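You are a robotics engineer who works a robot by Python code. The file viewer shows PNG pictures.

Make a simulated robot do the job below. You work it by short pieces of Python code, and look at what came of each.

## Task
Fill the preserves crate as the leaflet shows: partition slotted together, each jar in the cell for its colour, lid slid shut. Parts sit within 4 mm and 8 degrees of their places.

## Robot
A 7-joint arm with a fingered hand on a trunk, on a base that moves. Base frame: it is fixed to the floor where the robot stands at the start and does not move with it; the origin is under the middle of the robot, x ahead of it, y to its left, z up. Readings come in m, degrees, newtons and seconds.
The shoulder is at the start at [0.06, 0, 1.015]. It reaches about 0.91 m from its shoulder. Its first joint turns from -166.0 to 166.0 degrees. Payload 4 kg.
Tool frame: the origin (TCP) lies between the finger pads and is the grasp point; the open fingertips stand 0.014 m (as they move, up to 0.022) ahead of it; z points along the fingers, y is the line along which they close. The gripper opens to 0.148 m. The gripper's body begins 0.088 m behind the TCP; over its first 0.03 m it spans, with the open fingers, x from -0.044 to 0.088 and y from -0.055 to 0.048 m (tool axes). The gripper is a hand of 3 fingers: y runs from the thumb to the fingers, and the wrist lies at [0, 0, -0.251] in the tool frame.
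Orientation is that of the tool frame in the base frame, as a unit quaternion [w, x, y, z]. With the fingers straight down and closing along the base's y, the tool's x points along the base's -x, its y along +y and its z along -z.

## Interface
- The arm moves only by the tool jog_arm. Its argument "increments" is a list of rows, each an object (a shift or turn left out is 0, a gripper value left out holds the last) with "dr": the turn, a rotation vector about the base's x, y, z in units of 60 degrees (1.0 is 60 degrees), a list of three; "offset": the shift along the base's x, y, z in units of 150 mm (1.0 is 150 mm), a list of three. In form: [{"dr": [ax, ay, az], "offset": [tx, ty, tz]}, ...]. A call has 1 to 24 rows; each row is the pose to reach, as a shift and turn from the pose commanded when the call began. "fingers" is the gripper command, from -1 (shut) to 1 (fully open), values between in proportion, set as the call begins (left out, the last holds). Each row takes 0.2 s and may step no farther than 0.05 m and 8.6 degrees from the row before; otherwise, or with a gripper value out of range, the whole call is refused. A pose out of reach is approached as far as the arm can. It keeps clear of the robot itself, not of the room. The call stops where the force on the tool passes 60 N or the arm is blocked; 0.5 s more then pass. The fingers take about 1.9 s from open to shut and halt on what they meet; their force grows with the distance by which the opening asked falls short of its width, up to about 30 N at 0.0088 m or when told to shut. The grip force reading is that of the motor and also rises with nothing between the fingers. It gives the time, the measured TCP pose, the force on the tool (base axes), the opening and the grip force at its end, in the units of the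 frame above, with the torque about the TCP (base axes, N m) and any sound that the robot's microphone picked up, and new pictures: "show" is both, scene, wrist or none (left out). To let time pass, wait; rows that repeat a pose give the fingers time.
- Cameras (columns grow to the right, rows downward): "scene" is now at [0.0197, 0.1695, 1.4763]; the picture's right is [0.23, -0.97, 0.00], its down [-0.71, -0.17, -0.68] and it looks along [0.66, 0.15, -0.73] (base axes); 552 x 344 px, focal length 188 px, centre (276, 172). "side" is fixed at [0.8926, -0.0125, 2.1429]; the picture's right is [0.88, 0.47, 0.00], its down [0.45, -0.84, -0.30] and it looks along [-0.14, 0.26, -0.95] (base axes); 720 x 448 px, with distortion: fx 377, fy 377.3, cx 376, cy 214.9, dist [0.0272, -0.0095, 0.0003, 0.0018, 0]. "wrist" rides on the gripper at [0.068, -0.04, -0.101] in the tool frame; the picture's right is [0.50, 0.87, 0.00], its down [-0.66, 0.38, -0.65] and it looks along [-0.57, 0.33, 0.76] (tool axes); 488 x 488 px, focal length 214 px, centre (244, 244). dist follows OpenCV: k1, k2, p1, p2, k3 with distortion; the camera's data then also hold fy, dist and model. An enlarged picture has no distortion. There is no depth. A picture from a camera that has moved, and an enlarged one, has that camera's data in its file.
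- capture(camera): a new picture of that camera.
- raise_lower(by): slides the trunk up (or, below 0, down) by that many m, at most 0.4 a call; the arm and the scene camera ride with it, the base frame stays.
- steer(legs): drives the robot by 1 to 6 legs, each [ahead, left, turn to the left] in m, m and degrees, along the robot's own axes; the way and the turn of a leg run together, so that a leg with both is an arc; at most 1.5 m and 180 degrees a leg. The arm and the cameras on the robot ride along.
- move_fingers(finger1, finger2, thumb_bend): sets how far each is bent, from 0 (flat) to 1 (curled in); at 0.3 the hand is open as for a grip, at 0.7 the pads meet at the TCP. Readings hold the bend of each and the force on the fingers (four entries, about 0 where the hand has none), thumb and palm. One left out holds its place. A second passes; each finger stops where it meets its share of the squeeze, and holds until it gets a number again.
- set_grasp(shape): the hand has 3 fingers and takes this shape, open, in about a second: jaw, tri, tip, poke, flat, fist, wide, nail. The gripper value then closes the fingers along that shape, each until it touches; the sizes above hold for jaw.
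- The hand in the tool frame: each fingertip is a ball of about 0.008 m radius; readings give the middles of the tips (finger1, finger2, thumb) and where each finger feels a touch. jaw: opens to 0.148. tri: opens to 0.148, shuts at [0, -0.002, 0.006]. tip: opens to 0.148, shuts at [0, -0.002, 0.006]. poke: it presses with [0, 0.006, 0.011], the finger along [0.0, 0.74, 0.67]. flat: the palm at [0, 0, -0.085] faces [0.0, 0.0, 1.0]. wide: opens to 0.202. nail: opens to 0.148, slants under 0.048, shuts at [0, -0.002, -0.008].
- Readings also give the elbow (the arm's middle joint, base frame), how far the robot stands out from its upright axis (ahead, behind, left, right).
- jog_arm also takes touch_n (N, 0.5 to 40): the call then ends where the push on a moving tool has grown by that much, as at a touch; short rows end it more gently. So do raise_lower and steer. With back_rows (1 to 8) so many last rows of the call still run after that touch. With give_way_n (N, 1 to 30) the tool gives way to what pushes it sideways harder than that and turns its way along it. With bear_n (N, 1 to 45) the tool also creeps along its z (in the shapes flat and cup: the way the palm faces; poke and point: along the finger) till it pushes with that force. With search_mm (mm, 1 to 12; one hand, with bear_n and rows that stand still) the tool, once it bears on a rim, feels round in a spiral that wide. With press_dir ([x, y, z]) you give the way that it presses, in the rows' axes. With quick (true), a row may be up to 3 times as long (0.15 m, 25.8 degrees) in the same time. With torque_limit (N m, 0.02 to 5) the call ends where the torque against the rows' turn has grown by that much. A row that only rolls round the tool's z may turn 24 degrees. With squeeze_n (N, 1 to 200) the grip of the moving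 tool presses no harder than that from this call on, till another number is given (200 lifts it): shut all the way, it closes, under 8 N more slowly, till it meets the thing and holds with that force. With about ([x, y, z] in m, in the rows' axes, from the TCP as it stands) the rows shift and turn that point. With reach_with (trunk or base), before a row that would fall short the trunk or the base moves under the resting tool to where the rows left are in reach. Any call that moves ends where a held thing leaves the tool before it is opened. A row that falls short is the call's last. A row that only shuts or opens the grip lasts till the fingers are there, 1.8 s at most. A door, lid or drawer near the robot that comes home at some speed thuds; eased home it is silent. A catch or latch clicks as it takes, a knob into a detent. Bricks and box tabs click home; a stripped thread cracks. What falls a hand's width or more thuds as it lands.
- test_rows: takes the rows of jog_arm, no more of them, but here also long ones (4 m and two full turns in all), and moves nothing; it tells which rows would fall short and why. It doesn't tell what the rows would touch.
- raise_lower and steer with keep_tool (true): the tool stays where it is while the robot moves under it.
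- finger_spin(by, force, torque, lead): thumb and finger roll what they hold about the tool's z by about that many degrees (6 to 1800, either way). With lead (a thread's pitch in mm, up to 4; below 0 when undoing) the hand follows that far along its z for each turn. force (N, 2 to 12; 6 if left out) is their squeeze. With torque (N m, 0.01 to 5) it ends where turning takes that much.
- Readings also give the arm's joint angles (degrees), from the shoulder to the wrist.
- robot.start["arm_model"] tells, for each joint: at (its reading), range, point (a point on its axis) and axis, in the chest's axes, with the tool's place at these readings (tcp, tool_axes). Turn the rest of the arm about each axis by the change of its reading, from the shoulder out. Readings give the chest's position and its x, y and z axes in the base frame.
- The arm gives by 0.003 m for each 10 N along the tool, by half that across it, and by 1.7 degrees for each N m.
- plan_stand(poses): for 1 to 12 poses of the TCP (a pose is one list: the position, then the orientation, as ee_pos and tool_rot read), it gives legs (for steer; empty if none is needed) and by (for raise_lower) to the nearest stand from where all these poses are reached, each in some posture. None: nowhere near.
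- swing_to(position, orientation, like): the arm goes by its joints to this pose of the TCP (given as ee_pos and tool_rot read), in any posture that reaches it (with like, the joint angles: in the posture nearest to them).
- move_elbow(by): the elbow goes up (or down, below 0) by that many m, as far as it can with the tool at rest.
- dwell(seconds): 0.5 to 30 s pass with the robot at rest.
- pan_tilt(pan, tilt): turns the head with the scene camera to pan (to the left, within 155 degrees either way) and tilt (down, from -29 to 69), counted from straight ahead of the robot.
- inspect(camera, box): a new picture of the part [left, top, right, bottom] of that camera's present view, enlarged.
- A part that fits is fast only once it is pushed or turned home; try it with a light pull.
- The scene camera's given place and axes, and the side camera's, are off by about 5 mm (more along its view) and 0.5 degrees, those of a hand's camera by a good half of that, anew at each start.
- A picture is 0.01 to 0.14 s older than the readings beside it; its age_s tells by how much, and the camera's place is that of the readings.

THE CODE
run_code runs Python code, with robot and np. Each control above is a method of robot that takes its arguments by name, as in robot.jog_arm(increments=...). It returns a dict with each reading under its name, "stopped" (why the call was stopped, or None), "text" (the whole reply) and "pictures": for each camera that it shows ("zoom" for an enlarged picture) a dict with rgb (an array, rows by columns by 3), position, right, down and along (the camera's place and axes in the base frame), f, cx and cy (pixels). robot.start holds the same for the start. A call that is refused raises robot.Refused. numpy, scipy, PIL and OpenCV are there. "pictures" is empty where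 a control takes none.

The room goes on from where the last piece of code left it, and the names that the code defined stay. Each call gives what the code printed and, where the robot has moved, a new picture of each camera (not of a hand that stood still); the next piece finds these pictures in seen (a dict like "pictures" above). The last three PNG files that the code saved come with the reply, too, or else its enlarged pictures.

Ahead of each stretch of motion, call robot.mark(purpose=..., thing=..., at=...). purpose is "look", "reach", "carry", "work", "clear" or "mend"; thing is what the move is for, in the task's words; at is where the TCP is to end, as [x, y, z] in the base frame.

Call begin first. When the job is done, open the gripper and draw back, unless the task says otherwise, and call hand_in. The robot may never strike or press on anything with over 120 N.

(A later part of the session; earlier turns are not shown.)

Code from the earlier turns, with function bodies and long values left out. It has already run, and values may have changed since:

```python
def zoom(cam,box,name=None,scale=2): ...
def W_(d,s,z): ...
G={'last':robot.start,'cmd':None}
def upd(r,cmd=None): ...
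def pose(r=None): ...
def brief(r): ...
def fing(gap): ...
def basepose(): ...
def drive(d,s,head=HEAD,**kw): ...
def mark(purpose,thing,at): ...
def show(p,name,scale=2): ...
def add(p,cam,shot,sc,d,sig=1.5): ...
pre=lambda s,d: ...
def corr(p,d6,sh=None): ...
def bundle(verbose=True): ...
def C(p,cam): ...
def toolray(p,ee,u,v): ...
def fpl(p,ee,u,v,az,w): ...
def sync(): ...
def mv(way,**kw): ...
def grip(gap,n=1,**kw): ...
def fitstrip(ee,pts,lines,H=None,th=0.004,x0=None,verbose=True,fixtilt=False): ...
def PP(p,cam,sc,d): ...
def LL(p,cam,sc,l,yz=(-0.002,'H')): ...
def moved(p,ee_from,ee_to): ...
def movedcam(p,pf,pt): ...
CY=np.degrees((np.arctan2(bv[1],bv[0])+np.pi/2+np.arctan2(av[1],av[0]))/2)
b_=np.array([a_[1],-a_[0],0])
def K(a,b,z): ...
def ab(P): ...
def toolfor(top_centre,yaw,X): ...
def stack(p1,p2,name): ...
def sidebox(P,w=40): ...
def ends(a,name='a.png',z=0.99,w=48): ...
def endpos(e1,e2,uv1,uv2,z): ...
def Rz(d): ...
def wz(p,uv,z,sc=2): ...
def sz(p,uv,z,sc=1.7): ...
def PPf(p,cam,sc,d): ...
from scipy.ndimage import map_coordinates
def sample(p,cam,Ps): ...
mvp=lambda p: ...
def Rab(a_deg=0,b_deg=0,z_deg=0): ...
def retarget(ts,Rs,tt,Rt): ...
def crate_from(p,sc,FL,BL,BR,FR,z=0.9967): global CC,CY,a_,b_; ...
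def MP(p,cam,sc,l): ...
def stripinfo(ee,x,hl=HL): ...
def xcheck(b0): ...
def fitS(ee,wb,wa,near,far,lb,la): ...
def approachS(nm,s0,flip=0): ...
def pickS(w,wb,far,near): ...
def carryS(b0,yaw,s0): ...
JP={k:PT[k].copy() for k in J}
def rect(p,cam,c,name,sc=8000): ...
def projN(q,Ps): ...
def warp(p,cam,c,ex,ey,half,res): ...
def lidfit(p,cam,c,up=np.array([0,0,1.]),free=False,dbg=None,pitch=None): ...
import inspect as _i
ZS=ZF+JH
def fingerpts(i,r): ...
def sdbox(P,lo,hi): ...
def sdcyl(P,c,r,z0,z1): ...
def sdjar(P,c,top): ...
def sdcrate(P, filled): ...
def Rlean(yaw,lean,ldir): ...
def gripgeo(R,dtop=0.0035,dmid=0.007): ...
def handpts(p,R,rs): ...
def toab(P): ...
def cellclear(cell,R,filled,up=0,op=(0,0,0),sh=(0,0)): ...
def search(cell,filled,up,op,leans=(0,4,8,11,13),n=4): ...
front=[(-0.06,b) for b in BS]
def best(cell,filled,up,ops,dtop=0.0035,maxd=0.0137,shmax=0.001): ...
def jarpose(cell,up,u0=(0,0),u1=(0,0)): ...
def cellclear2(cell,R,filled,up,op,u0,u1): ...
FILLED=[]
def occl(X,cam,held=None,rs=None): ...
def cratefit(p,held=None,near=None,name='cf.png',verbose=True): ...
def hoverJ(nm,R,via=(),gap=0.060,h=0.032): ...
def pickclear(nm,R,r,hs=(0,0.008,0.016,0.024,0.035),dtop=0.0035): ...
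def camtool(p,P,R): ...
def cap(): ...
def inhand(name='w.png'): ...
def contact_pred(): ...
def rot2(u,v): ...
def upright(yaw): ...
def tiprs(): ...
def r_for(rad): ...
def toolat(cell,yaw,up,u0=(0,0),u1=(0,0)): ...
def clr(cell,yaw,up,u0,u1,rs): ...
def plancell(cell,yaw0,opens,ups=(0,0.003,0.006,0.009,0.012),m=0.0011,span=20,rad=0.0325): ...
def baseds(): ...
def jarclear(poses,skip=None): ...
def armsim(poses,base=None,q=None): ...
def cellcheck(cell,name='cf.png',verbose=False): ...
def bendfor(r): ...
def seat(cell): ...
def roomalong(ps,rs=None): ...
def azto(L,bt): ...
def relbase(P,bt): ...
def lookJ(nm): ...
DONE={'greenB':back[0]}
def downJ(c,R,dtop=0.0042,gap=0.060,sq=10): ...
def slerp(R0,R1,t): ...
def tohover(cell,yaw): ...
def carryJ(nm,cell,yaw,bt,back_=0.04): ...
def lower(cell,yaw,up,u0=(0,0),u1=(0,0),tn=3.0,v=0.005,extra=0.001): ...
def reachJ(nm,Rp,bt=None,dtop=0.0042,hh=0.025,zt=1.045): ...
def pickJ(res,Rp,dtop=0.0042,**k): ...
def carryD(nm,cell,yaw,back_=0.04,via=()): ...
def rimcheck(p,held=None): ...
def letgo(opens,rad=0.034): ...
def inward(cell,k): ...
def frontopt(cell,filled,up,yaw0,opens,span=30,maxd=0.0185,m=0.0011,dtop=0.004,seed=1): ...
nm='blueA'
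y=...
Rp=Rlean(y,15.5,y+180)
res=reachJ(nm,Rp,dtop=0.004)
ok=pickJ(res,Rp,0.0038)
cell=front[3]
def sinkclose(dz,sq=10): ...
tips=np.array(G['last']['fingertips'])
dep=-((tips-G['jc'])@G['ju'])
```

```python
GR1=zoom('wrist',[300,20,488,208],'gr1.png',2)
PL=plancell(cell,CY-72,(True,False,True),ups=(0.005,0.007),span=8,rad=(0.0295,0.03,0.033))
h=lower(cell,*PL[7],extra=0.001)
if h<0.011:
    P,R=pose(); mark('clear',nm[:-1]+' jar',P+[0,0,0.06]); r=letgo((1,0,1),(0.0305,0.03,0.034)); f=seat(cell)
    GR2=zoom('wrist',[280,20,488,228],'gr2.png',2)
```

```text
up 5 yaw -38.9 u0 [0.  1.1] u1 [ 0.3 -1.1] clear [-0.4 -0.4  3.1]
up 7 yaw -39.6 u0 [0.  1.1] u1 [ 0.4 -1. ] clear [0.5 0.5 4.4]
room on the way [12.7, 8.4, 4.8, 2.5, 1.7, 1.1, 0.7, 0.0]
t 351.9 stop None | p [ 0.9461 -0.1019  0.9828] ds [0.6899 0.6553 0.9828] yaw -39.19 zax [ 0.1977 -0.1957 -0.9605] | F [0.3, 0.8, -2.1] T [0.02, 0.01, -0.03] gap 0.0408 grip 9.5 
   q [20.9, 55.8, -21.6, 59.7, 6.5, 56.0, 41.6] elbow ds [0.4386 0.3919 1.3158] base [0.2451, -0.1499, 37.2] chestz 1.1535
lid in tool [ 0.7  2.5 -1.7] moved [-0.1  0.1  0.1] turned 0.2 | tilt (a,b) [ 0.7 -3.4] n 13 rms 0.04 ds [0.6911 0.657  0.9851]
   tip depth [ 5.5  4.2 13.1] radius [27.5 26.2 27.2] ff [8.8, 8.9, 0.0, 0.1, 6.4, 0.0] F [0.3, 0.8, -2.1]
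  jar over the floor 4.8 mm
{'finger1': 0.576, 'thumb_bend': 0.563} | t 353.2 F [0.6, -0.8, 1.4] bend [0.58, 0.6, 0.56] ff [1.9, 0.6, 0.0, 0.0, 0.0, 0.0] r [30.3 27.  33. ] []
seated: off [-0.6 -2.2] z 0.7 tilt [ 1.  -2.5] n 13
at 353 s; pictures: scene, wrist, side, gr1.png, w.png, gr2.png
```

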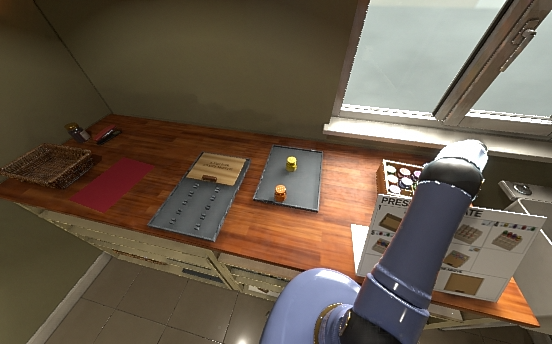

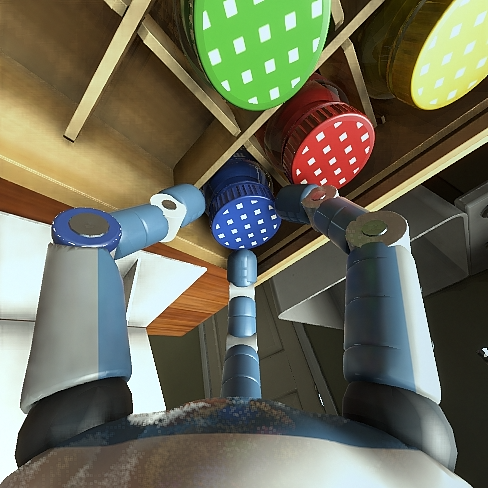

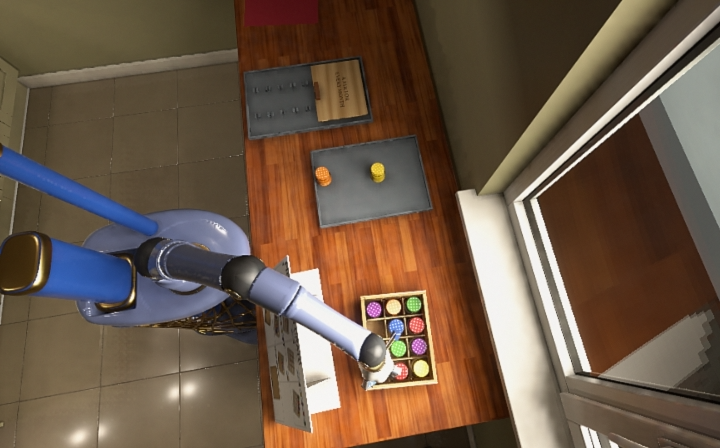

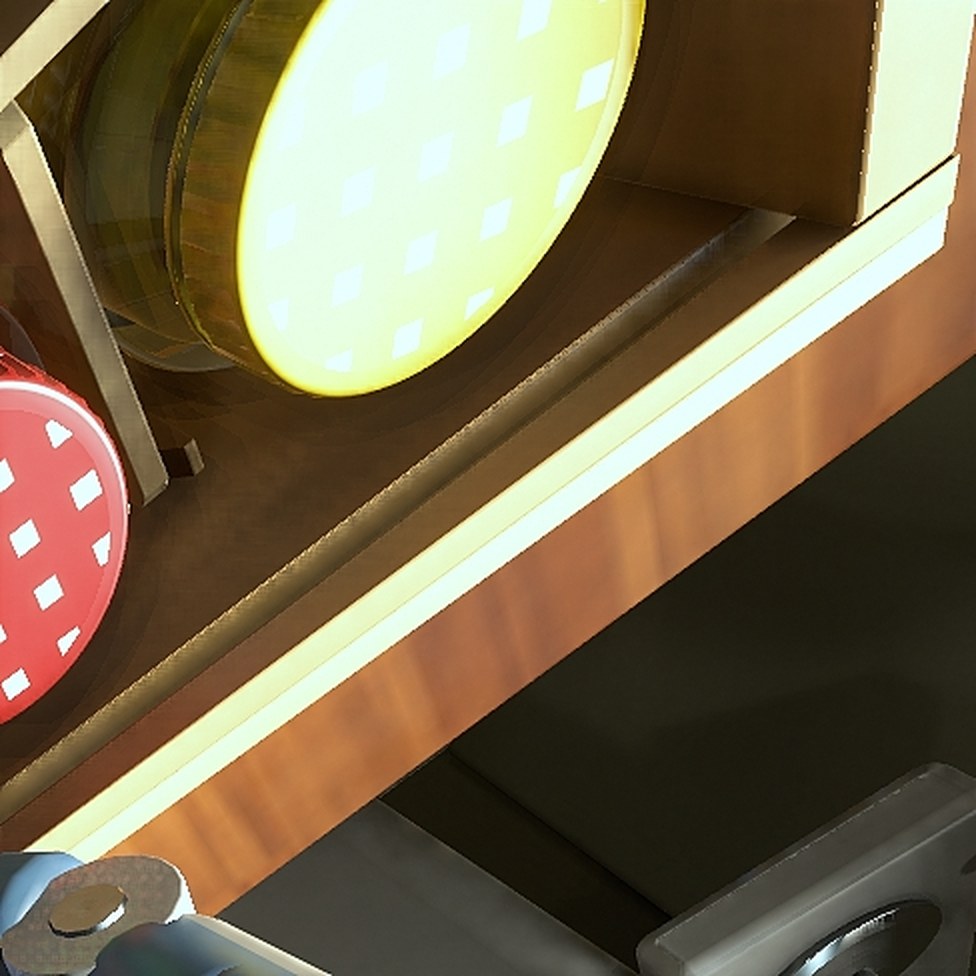

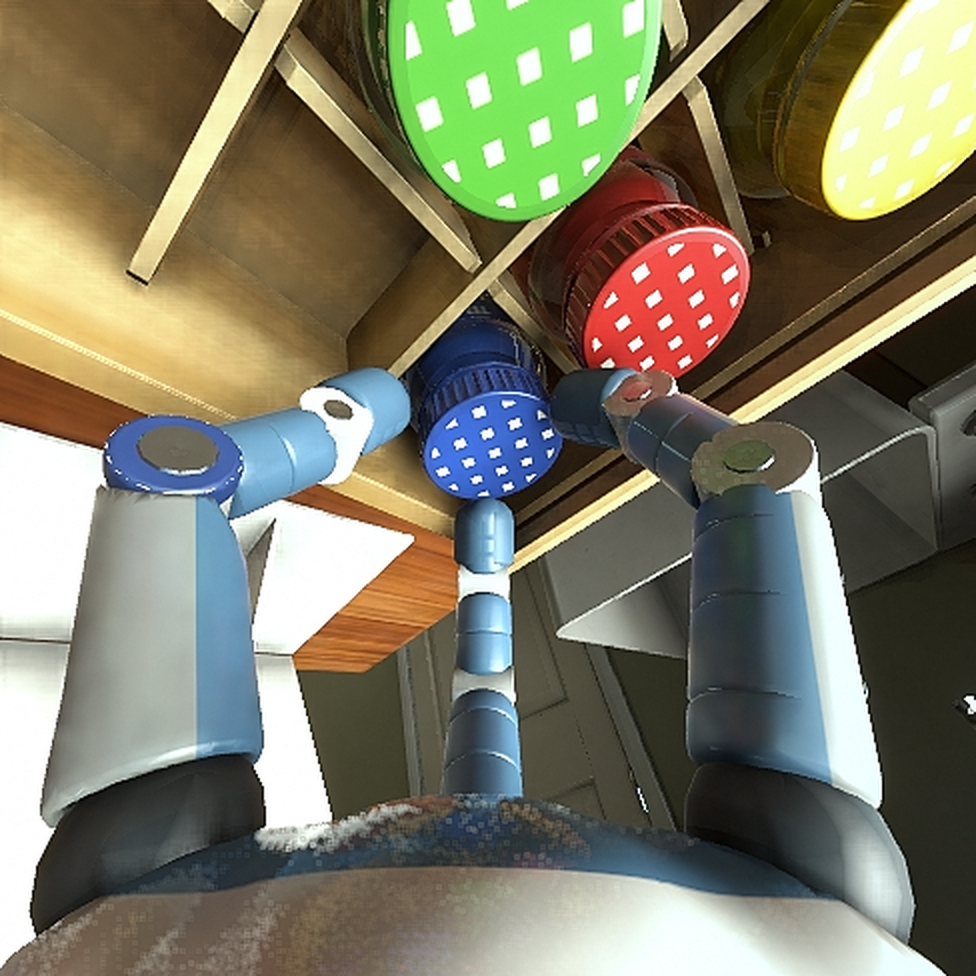

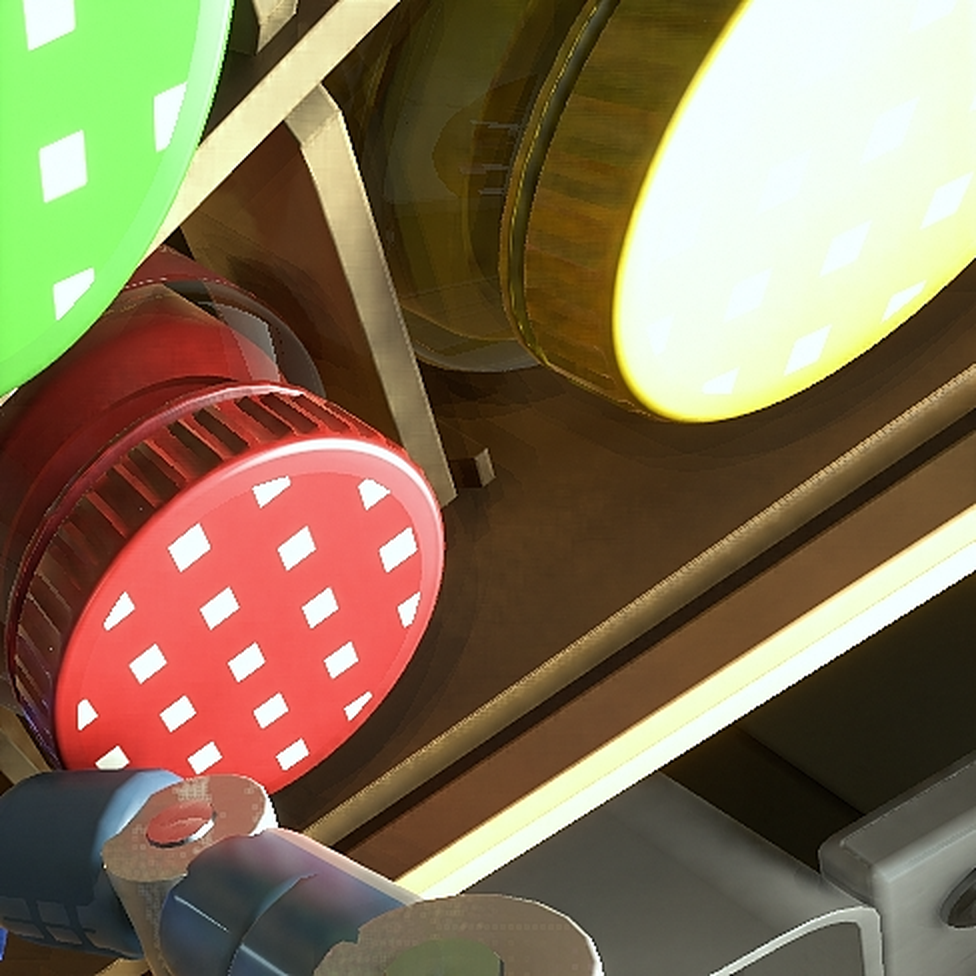

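```python
def onb(p,uv,b,sc=2):
    q=C(p,'wrist'); o=np.array(q['position']); d=np.array(q['along'])+((uv[0]/sc-q['cx'])*np.array(q['right'])+(uv[1]/sc-q['cy'])*np.array(q['down']))/q['f']
    t=(b-ab(o)[1])/(d@b_); return ab(o+t*d)
def vprof(p,b,a0,a1,zs):
    q=C(p,'wrist'); g=np.asarray(p['rgb']).astype(float).mean(2); A=np.linspace(a0,a1,30)
    S=np.array([[K(a,b,z) for a in A] for z in zs]); uv=projN(q,S)-.5
    return map_coordinates(g,[uv[...,1],uv[...,0]],order=1,mode='nearest').mean(1)
zs=np.arange(0.978,1.004,0.0004)
for p_ in (GR1,GR2):
    print(ab(C(p_,'wrist')['position'])); pr=vprof(p_,0.1177,-0.01,0.02,zs); print(' '.join('%.1f:%d'%(z*1000-900,v) for z,v in zip(zs,pr)))
FILLED.append(cell); DONE[nm]=cell
# front inner grips: finger2 to the back, or the like
for y0,op in ((60,(1,1,0)),(-60,(1,0,1)),(60,(1,0,1))):
    pass
x=frontopt(front[1],FILLED,0.002,-60,(0,1,1),maxd=0.0137); x=frontopt(front[2],FILLED+[front[1]],0.002,-60,(0,1,1),maxd=0.0137,seed=2)
```

```text
[-0.0191  0.0055  1.1173]
78.0:43 78.4:43 78.8:43 79.2:43 79.6:44 80.0:44 80.4:45 80.8:46 81.2:46 81.6:46 82.0:47 82.4:48 82.8:49 83.2:50 83.6:43 84.0:71 84.4:129 84.8:121 85.2:109 85.6:106 86.0:104 86.4:99 86.8:92 87.2:88 87.6:84 88.0:81 88.4:77 88.8:73 89.2:68 89.6:65 90.0:64 90.4:61 90.8:59 91.2:75 91.6:73 92.0:73 92.4:73 92.8:74 93.2:74 93.6:74 94.0:74 94.4:74 94.8:74 95.2:74 95.6:75 96.0:75 96.4:74 96.8:73 97.2:61 97.6:132 98.0:219 98.4:231 98.8:228 99.2:228 99.6:228 100.0:227 100.4:226 100.8:225 101.2:224 101.6:223 102.0:222 102.4:221 102.8:214 103.2:235 103.6:240 104.0:240
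[-0.0152  0.001   1.0704]
78.0:55 78.4:54 78.8:53 79.2:50 79.6:51 80.0:53 80.4:53 80.8:53 81.2:57 81.6:60 82.0:60 82.4:118 82.8:126 83.2:112 83.6:110 84.0:105 84.4:102 84.8:96 85.2:90 85.6:84 86.0:79 86.4:82 86.8:37 87.2:40 87.6:44 88.0:45 88.4:42 88.8:60 89.2:80 89.6:80 90.0:79 90.4:80 90.8:83 91.2:84 91.6:84 92.0:84 92.4:82 92.8:81 93.2:79 93.6:80 94.0:82 94.4:83 94.8:83 95.2:82 95.6:75 96.0:112 96.4:192 96.8:204 97.2:203 97.6:202 98.0:200 98.4:199 98.8:199 99.2:198 99.6:208 100.0:210 100.4:208 100.8:202 101.2:201 101.6:198 102.0:173 102.4:79 102.8:87 103.2:86 103.6:87 104.0:86
up 2 (0, 1, 1) yaw -62 lean 7.4 dir 118 u0 [-0.   0.4] u1 [-0.1  0.8] clear [-0.3 -0.3 -0.3] depth [4.2 4.2 9.8]
up 2 (0, 1, 1) yaw -58 lean 7.5 dir -115 u0 [ 0.1 -0.1] u1 [-0.1 -0.1] clear [-0.4 -0.4 -0.4] depth [4.4 9.9 4.1]
at 353 s; pictures: none, as the robot has not moved
```

```python
ZFW=0.983
nm='yellowA'; az=azto(JP[nm],baseds()); y=az-120+8; Rp=Rlean(y,7.8,y-60+2); print(az)
res=reachJ(nm,Rp,dtop=0.004,hh=0.02)
```

```text
58.07645713138538
[  2   9  27  49  54  56  54  39  44  46 282 247 212 177 142 107  78  60
  50  39  32] | at the jar (array([190. , 113.7, 156.3]), array([7.6, 5.6, 7.6])) [ 4.2 10.1  4. ]
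arm axis to leaflet edge 0.136, stretch 0.646, err 0.0 q [-26.  60. -16.  40.  16.  74. 106.]
arm axis to leaflet edge 0.205, stretch 0.642, err 0.0 q [-26.  64. -16.  42.  17.  68. 106.]
21 every row is in reach
t 354.1 stop stopped in row 3: the held thing left the tool; the commanded pose is now the measured one | p [ 0.9458 -0.1025  0.9931] ds [0.6893 0.6555 0.9931] yaw -39.18 zax [ 0.1959 -0.1966 -0.9607] | F [0.2, -0.5, 0.2] T [0.03, -0.02, 0.02] gap 0.0414 grip 0.1 
   q [20.8, 54.9, -21.8, 59.7, 6.4, 56.9, 41.5] elbow ds [0.4343 0.3901 1.3204] base [0.2452, -0.1499, 37.2] chestz 1.1535
at 354 s; pictures: scene, wrist, side
```

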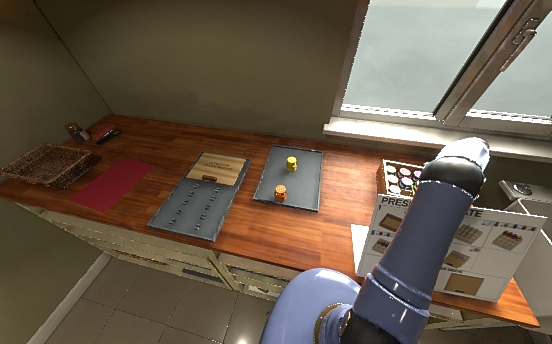

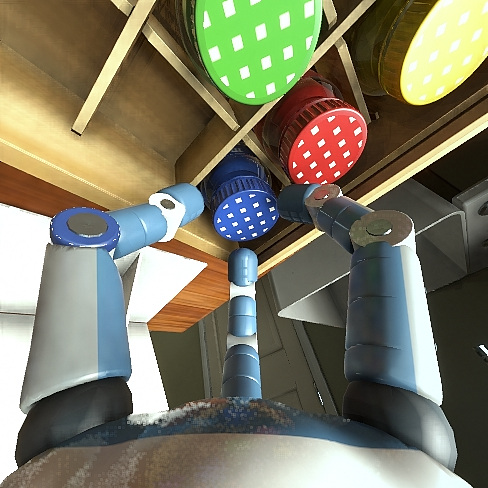

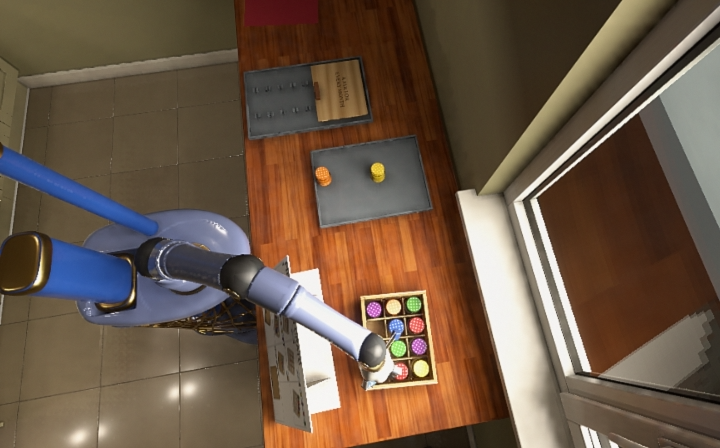

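```python
f=seat(cell)
if abs(f['c'][2]-ZS)<0.003: res=reachJ(nm,Rp,dtop=0.004,hh=0.02)
```

```text
seated: off [-1.3 -1.1] z 0.6 tilt [ 0.  -0.3] n 13
[  6  15  37  53  54  56  45  38  44  56 259 223 185 149 112  81  61  50
  39  32] | at the jar (array([190. , 113.7, 156.3]), array([7.6, 5.6, 7.6])) [ 4.2 10.1  4. ]
arm axis to leaflet edge 0.141, stretch 0.646, err 0.0 q [-26.  60. -16.  40.  16.  74. 106.]
arm axis to leaflet edge 0.205, stretch 0.642, err 0.0 q [-26.  64. -16.  42.  17.  68. 106.]
20 every row is in reach
t 358.6 stop None | p [0.6431 0.4528 1.0258] ds [0.7859 0.0306 1.0258] yaw -53.44 zax [ 0.0555  0.1253 -0.9906] | F [-0.4, 0.4, -1.0] T [0.02, -0.03, 0.0] gap 0.0416 grip 0.0 
   q [-26.4, 60.3, -16.1, 40.2, 16.0, 73.3, 106.4] elbow ds [0.4461 0.1427 1.2958] base [0.2451, -0.1499, 37.2] chestz 1.1535
lid flat: shift ds mm [-2.9  1.1  0. ] n 13 rms 0.09 | free [-3.1  1.2 -0.6] up [0.2 0.2] rms 0.09
at 359 s; pictures: scene, wrist, side, w.png
```

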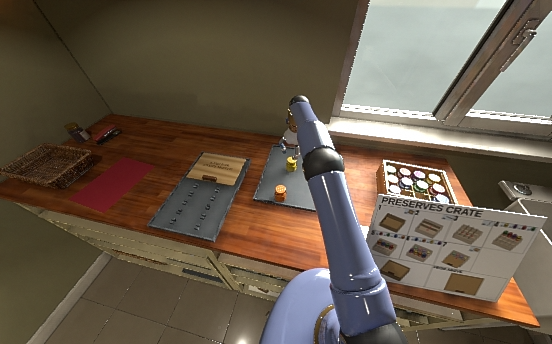

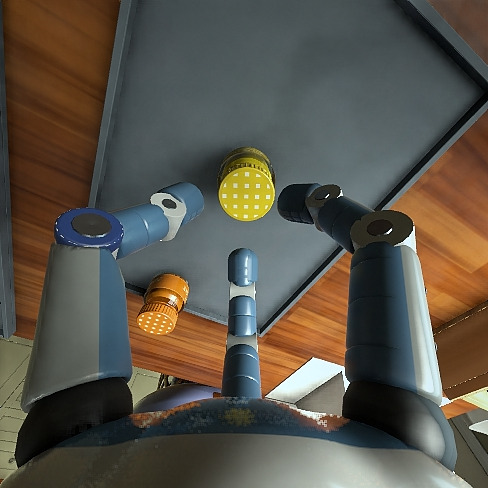

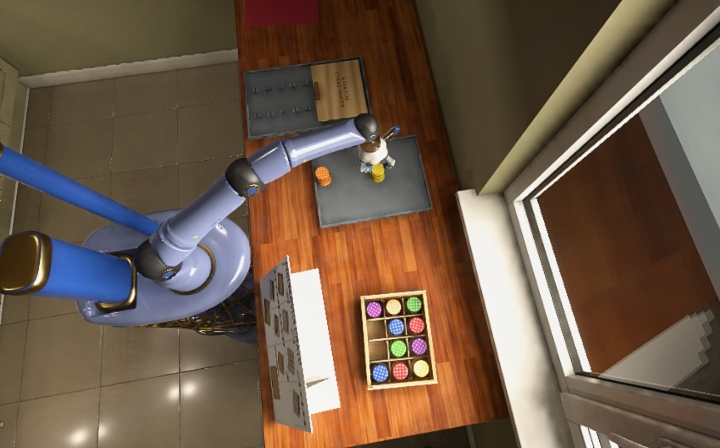

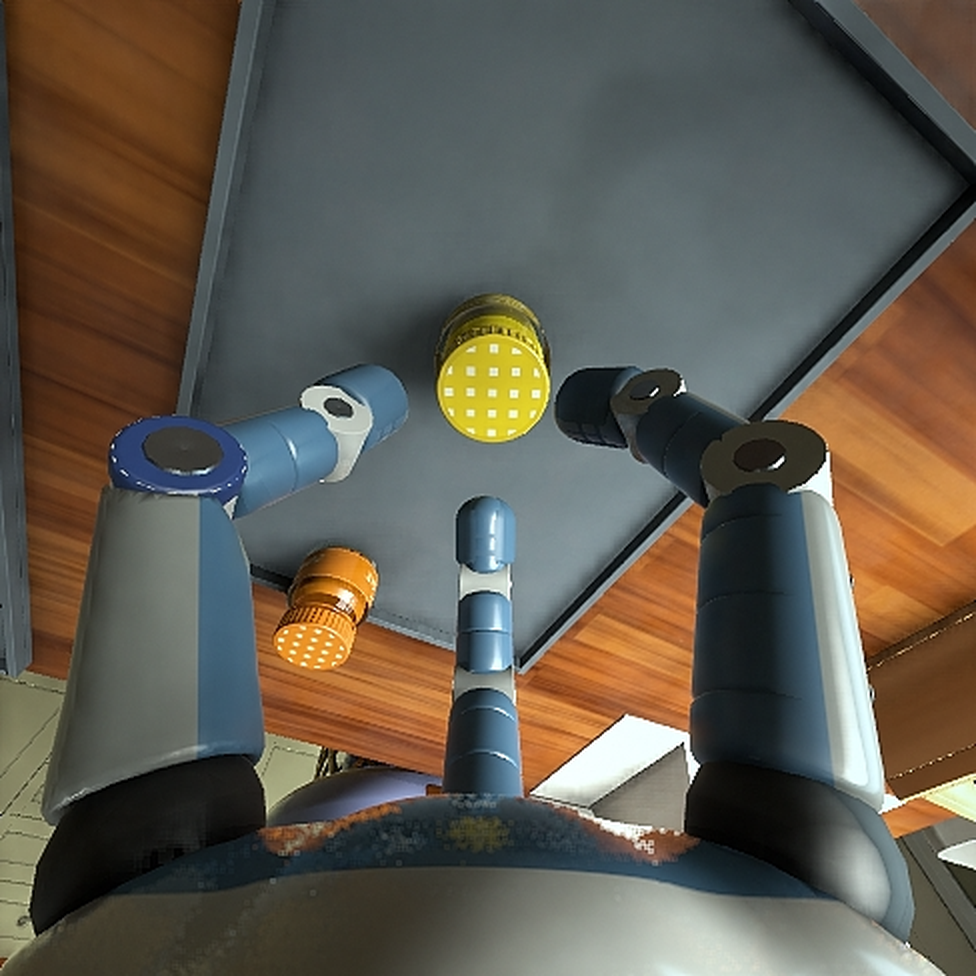

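```python
ok=pickJ(res,Rp,0.004); cell=front[1]
if not ok:
    o=contact_pred()
    if not G['last']['stopped'] and o[:,1].min()>0 and np.ptp(o[:,0])<0.008: sinkclose(0.0043-o[:,1].min()); ok=True
if ok:
    PL=plancell(cell,CY-58,(False,True,True),ups=(0.0,0.002,0.004),span=8,rad=0.032); yaw=PL[2][0]
    e=carryD(nm,cell,yaw,back_=0.05)
    if e is not None: P,R=pose(); rimcheck(G['pw'],P+R@G['jc'])
```

```text
t 361.2 stop None | p [0.648  0.4541 0.9769] ds [0.7905 0.0325 0.9769] yaw -54.03 zax [ 0.0461  0.1301 -0.9904] | F [-0.3, 0.3, 0.0] T [-0.01, 0.01, -0.02] gap 0.0583 grip 0.1 
   q [-26.0, 62.9, -15.5, 43.5, 16.8, 67.4, 105.6] elbow ds [0.4539 0.1435 1.2739] base [0.2451, -0.1499, 37.2] chestz 1.1535
lid in tool [-0.1 -0.9  2.4] moved [-0.8 -0.4  2.4] turned 0.5 | tilt (a,b) [ 0.  -0.1] n 13 rms 0.08 ds [0.7907 0.0315 0.9746]
   tip depth [0.8 9.  1.1] radius [39.2 37.6 36.2] ff [0.0, 0.1, 0.0, 0.0, 0.1, 0.0] F [-0.3, 0.3, 0.0]
   at contact: r [28.3 29.5 29.7] depth [2.  7.7 1.3]
NOT CLOSED
   at contact: r [28.3 29.5 29.7] depth [2.  7.7 1.3]
t 362.4 stop None | p [0.6473 0.4526 0.9741] ds [0.7891 0.0333 0.9741] yaw -54.00 zax [ 0.048   0.1308 -0.9902] | F [-1.0, 0.6, 0.3] T [-0.02, 0.02, -0.02] gap 0.0392 grip 9.7 
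   q [-26.0, 62.7, -15.4, 44.5, 16.8, 66.6, 105.4] elbow ds [0.4519 0.1429 1.2761] base [0.2451, -0.1499, 37.2] chestz 1.1535
lid in tool [ 1.3 -0.7 -1.9] moved [ 1.4  0.1 -4.3] turned 1.0 | tilt (a,b) [0.5 0.7] n 13 rms 0.05 ds [0.7901 0.0327 0.9762]
   tip depth [ 5.5 12.6  6.7] radius [29.2 26.5 25.9] ff [4.0, 4.1, 0.0, 0.0, 5.7, 0.1] F [-1.0, 0.6, 0.3]
up 0 yaw -24.4 u0 [ 0.1 -0. ] u1 [-0.4 -0. ] clear [-2.3 -2.2 -2.3]
up 2 yaw -24.4 u0 [0. 0.] u1 [-0.4  0. ] clear [-1.4 -1.4 -1.5]
up 4 yaw -24.5 u0 [ 0.2 -0. ] u1 [-0.3 -0. ] clear [-0.6 -0.6 -0.6]
[133. 129. 123. 120. 121. 131. 149. 172. 200. 230. 263. 297. 332. 367.
 402. 434. 462. 486. 492. 489. 488. 487. 486. 486.]
arm axis to leaflet edge 0.164, stretch 0.636, err 0.0 q [ 24.  50. -12.  58.  18.  73.  24.]
jar to crate [99. 99. 99. 99. 99. 99. 99. 99. 99. 99. 99. 99. 99. 36. 34. 35. 45. 52.
 39. 21.  7.  5.  4.  3.]
24 every row is in reach
t 367.7 stop None | p [ 0.8899 -0.0062  1.0284] ds [0.7034 0.5451 1.0284] yaw -24.25 zax [-0.0067  0.1357 -0.9907] | F [-0.1, 0.8, -2.2] T [-0.02, 0.02, -0.01] gap 0.0385 grip 9.8 
   q [24.5, 50.5, -11.3, 57.9, 17.2, 72.6, 24.7] elbow ds [0.4175 0.3996 1.342 ] base [0.2451, -0.1499, 37.2] chestz 1.1535
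lid in tool [ 1.7  0.2 -2.4] moved [ 0.5  1.  -0.5] turned 1.2 | tilt (a,b) [-1.   0.1] n 13 rms 0.06 ds [0.7048 0.5448 1.031 ]
   tip depth [ 6.  12.7  7.3] radius [27.3 26.6 26.2] ff [9.0, 7.6, 0.0, 0.1, 10.0, 0.1] F [-0.1, 0.8, -2.2]
  crate seen at the cell: shift mm [-1.   2.3] turn 0.28 dz -0.5 n 8
  jar bottom off cell centre (a,b) mm [ 6.  -0.1] height over partition 9.0
   left -0.1278 at -0.05 off 2.2 mm str 18 n 15
   right 0.1278 at -0.06 off 1.4 mm str 7 n 13
at 368 s; pictures: scene, wrist, side, w.png, cf.png
```

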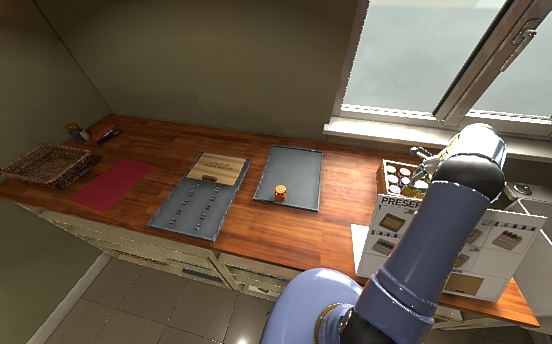

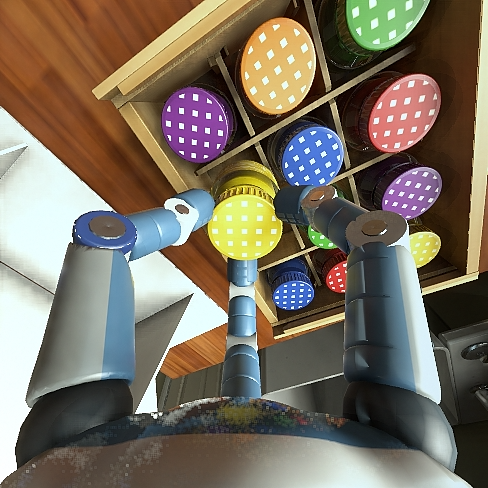

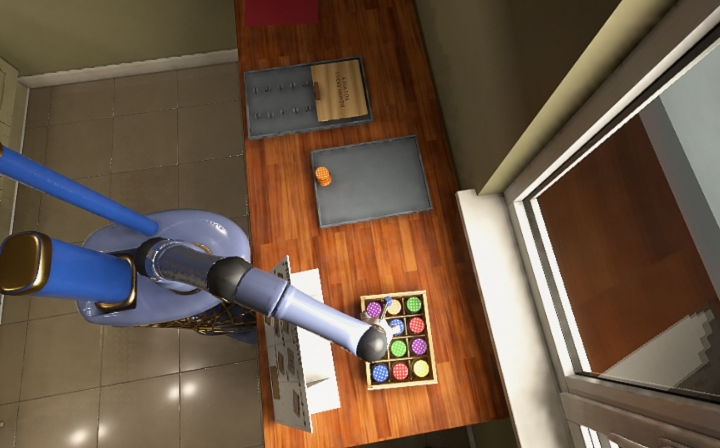

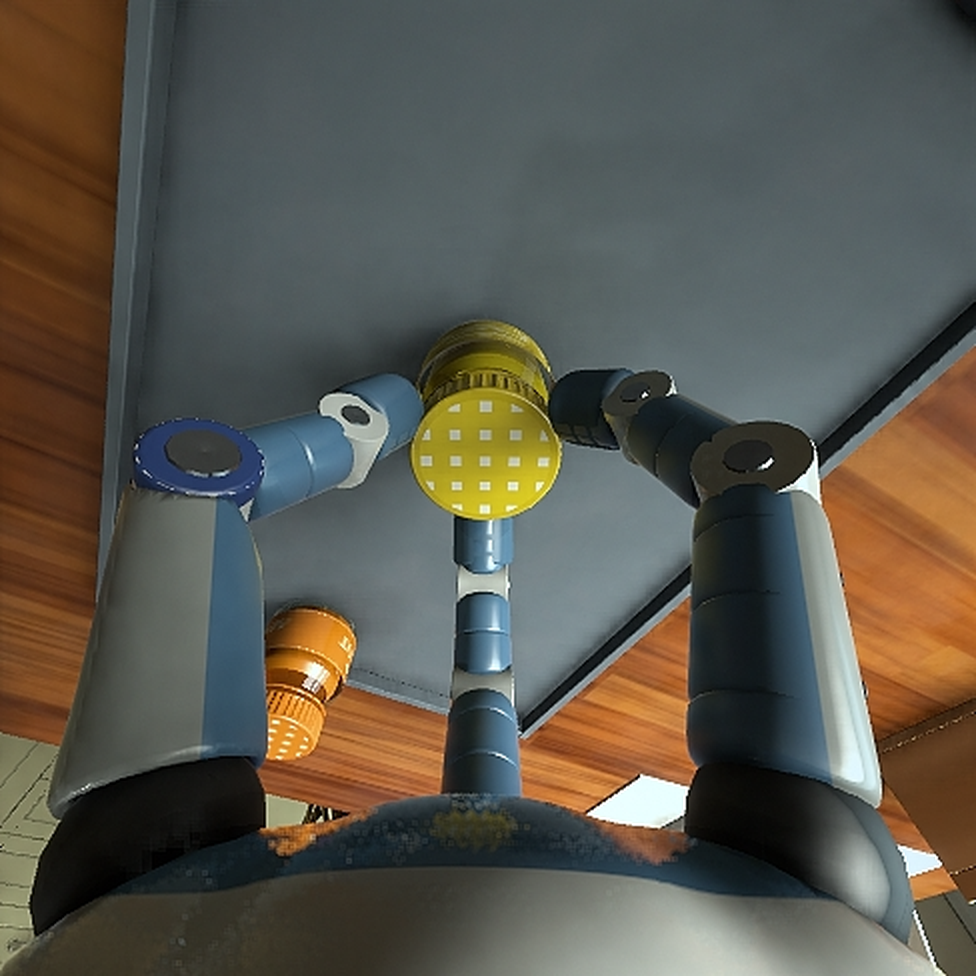

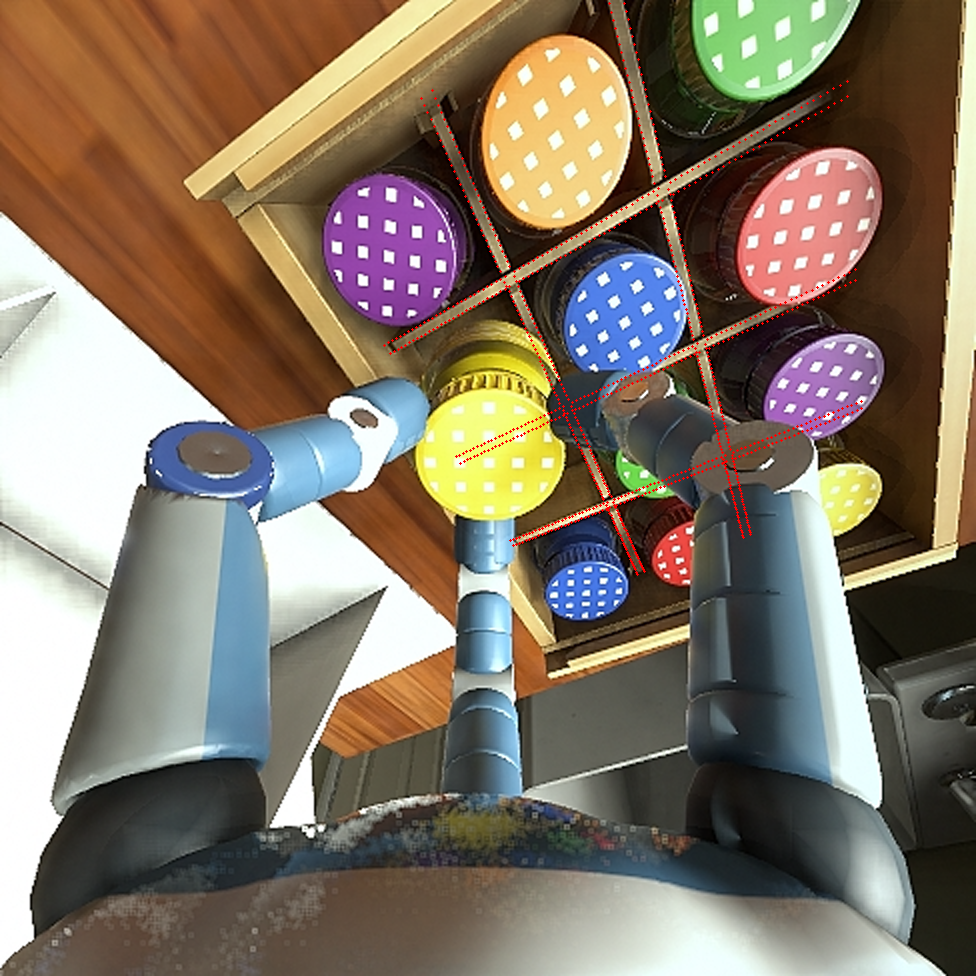

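```python
GR3=zoom('wrist',[85,65,165,145],'gr3.png',2)
PL=plancell(cell,CY-58,(False,True,True),ups=(0.002,0.004),span=8,rad=0.0312)
src=_i.getsource(lower).replace("toolat(cell,yaw,0.045)","toolat(cell,yaw,0.0465)"); exec(src)
h=lower(cell,*PL[4],extra=0.001)
if h<0.009:
    P,R=pose(); mark('clear',nm[:-1]+' jar',P+[0,0,0.06]); r=letgo((0,1,1),0.0318); f=seat(cell)
    GR4=zoom('wrist',[20,0,180,160],'gr4.png',2)
```

```text
up 2 yaw -24.3 u0 [0.1 0. ] u1 [-0.1  0. ] clear [-1.1 -1.1 -1.1]
up 4 yaw -24.3 u0 [ 0.1 -0. ] u1 [-0.  -0.1] clear [-0.3 -0.3 -0.3]
room on the way [23.2, 19.0, 15.1, 11.6, 8.8, 6.8, 3.9, 1.6, -0.8]
t 370.1 stop None | p [ 0.8852 -0.0085  0.9829] ds [0.6982 0.5441 0.9829] yaw -24.01 zax [-0.0171  0.1221 -0.9924] | F [1.2, 0.2, -0.3] T [-0.1, -0.01, 0.06] gap 0.0385 grip 10.0 
   q [24.3, 52.9, -11.0, 61.8, 17.2, 67.0, 23.5] elbow ds [0.4274 0.3965 1.3302] base [0.2451, -0.1499, 37.2] chestz 1.1536
lid in tool [ 1.7  0.2 -2.3] moved [-0.  -0.   0.1] turned 0.3 | tilt (a,b) [-0.4 -0.4] n 13 rms 0.04 ds [0.6997 0.5437 0.9853]
   tip depth [ 6.  11.8  7. ] radius [27.3 25.4 26.2] ff [9.4, 9.2, 0.1, 0.0, 10.1, 0.0] F [1.2, 0.2, -0.3]
  jar over the floor 5.0 mm
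{'finger2': 0.576, 'thumb_bend': 0.579} | t 371.4 F [3.1, 3.5, 2.9] bend [0.59, 0.57, 0.58] ff [0.8, 5.1, 0.1, 0.0, 0.0, 0.1] r [29.3 32.2 30.7] []
seated: off [ 0.4 -1.1] z 0.4 tilt [-1.2 -0.2] n 13
at 371 s; pictures: scene, wrist, side, gr3.png, w.png, gr4.png
```

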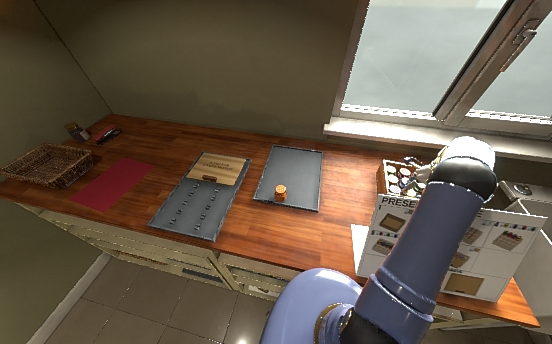

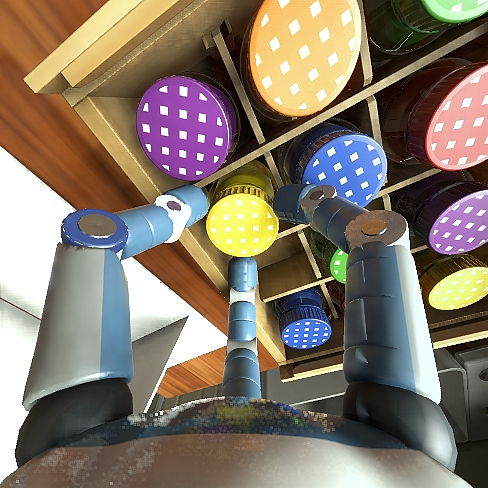

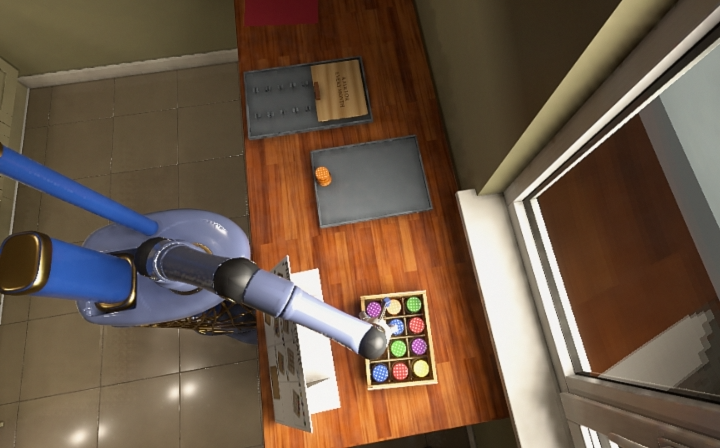

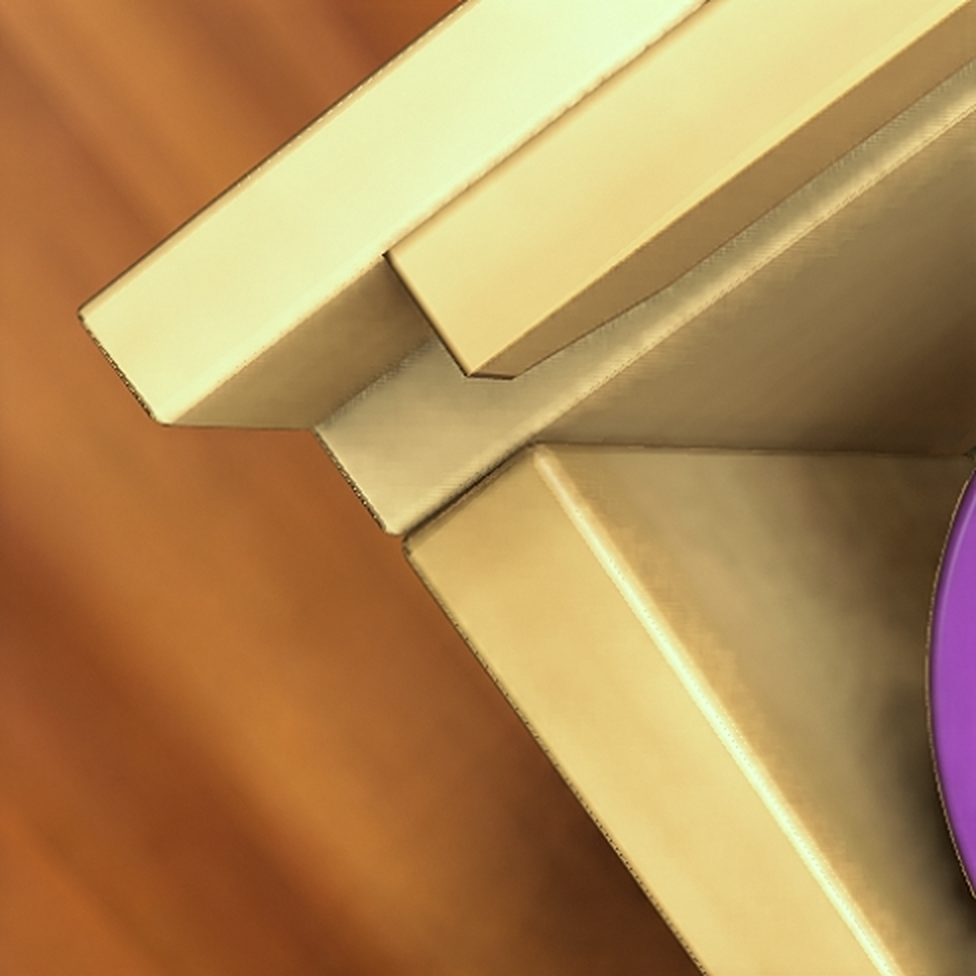

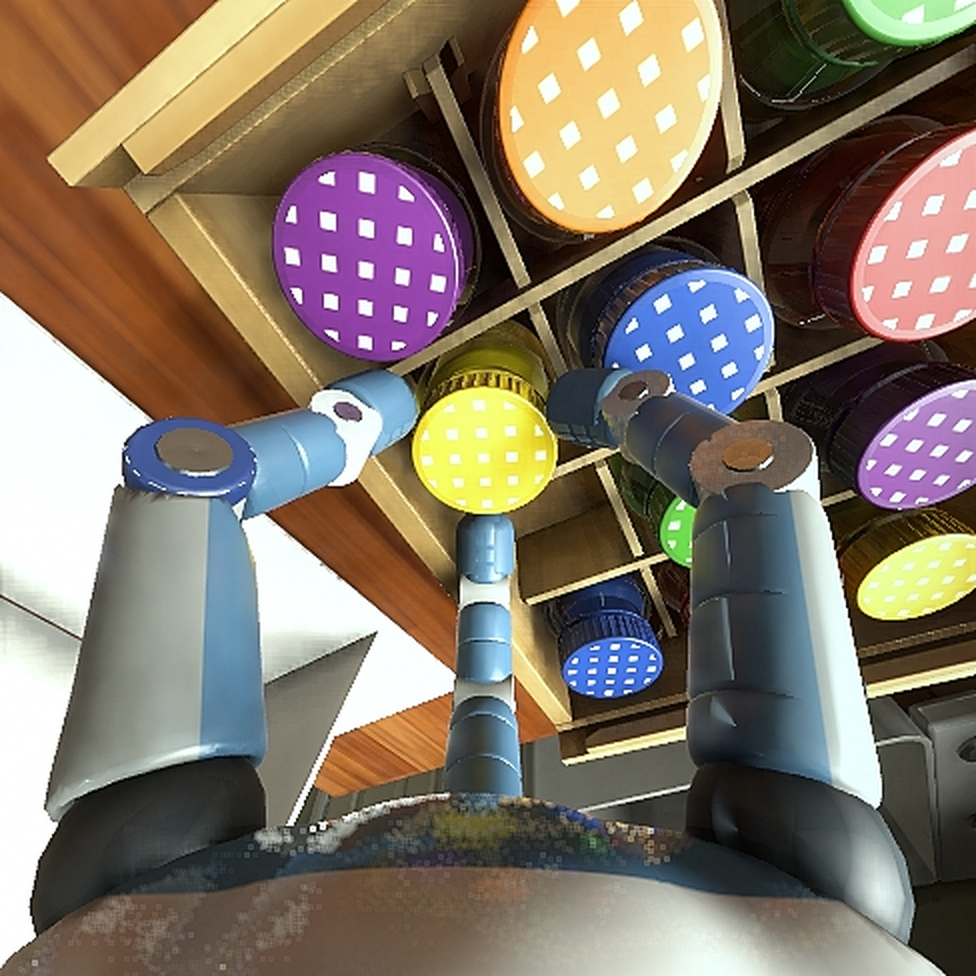

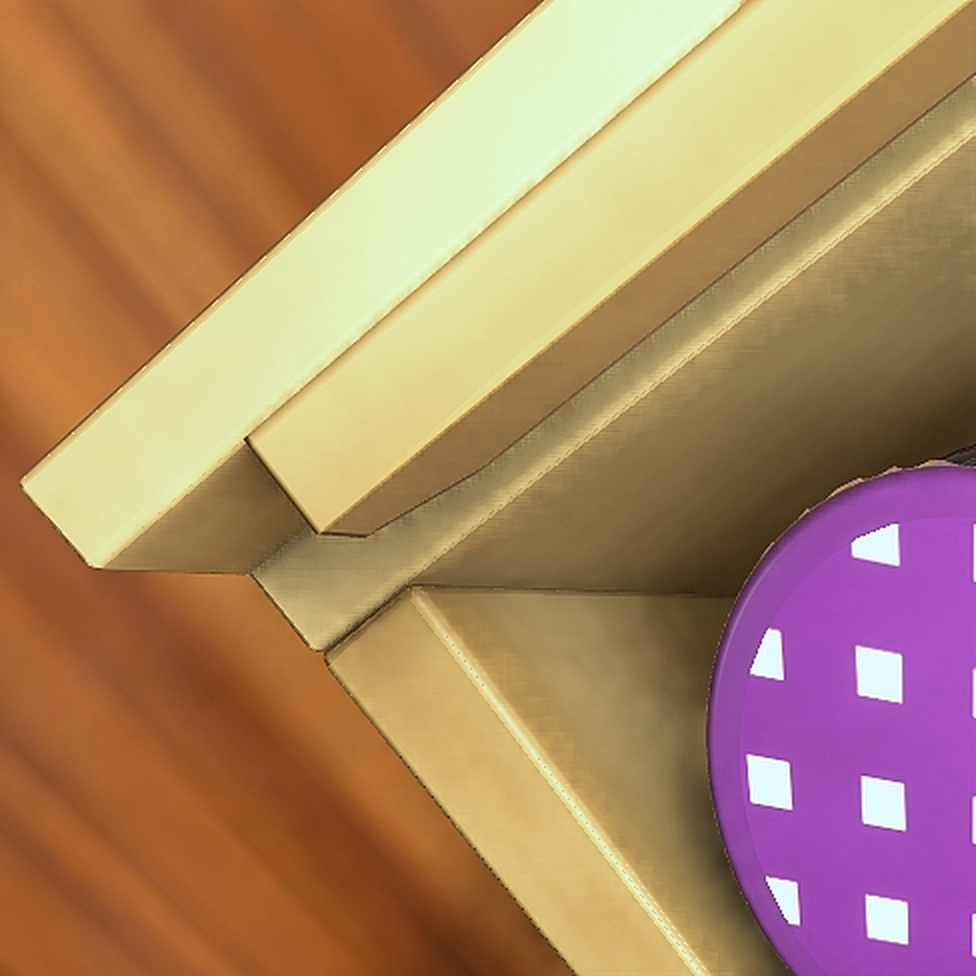

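```python
FILLED.append(cell); DONE[nm]=cell
nm='orangeA'; y=-20; Rp=Rlean(y,7.8,y-58)
res=reachJ(nm,Rp,dtop=0.004,hh=0.02)
```

```text
[  1  10  29  51  54  47  41  48 290 253 217 180 144 110  81  61  49  40
  33] | at the jar (array([1000., 1000., 1000.]), array([7.6, 5.4, 7.5])) [ 4.2 10.1  4. ]
arm axis to leaflet edge 0.142, stretch 0.615, err 0.0 q [-30.  28.  -3.  97.   8.  49.  79.]
arm axis to leaflet edge 0.275, stretch 0.486, err 0.0 q [-30.  33.  -3.  99.   9.  42.  79.]
19 every row is in reach
t 375.6 stop None | p [0.4889 0.3515 1.0232] ds [0.6018 0.0175 1.0232] yaw -20.00 zax [-0.0283  0.1384 -0.99  ] | F [0.5, -0.1, 0.2] T [0.01, 0.0, -0.02] gap 0.0374 grip 0.1 
   q [-30.8, 28.6, -3.5, 97.3, 8.6, 47.9, 79.8] elbow ds [0.3324 0.1744 1.4322] base [0.2451, -0.1499, 37.2] chestz 1.1535
lid flat: shift ds mm [0.2 2.9 0. ] n 13 rms 0.05 | free [-0.1  3.3 -1.3] up [-0.1  0.1] rms 0.05
at 376 s; pictures: scene, wrist, side, w.png
```

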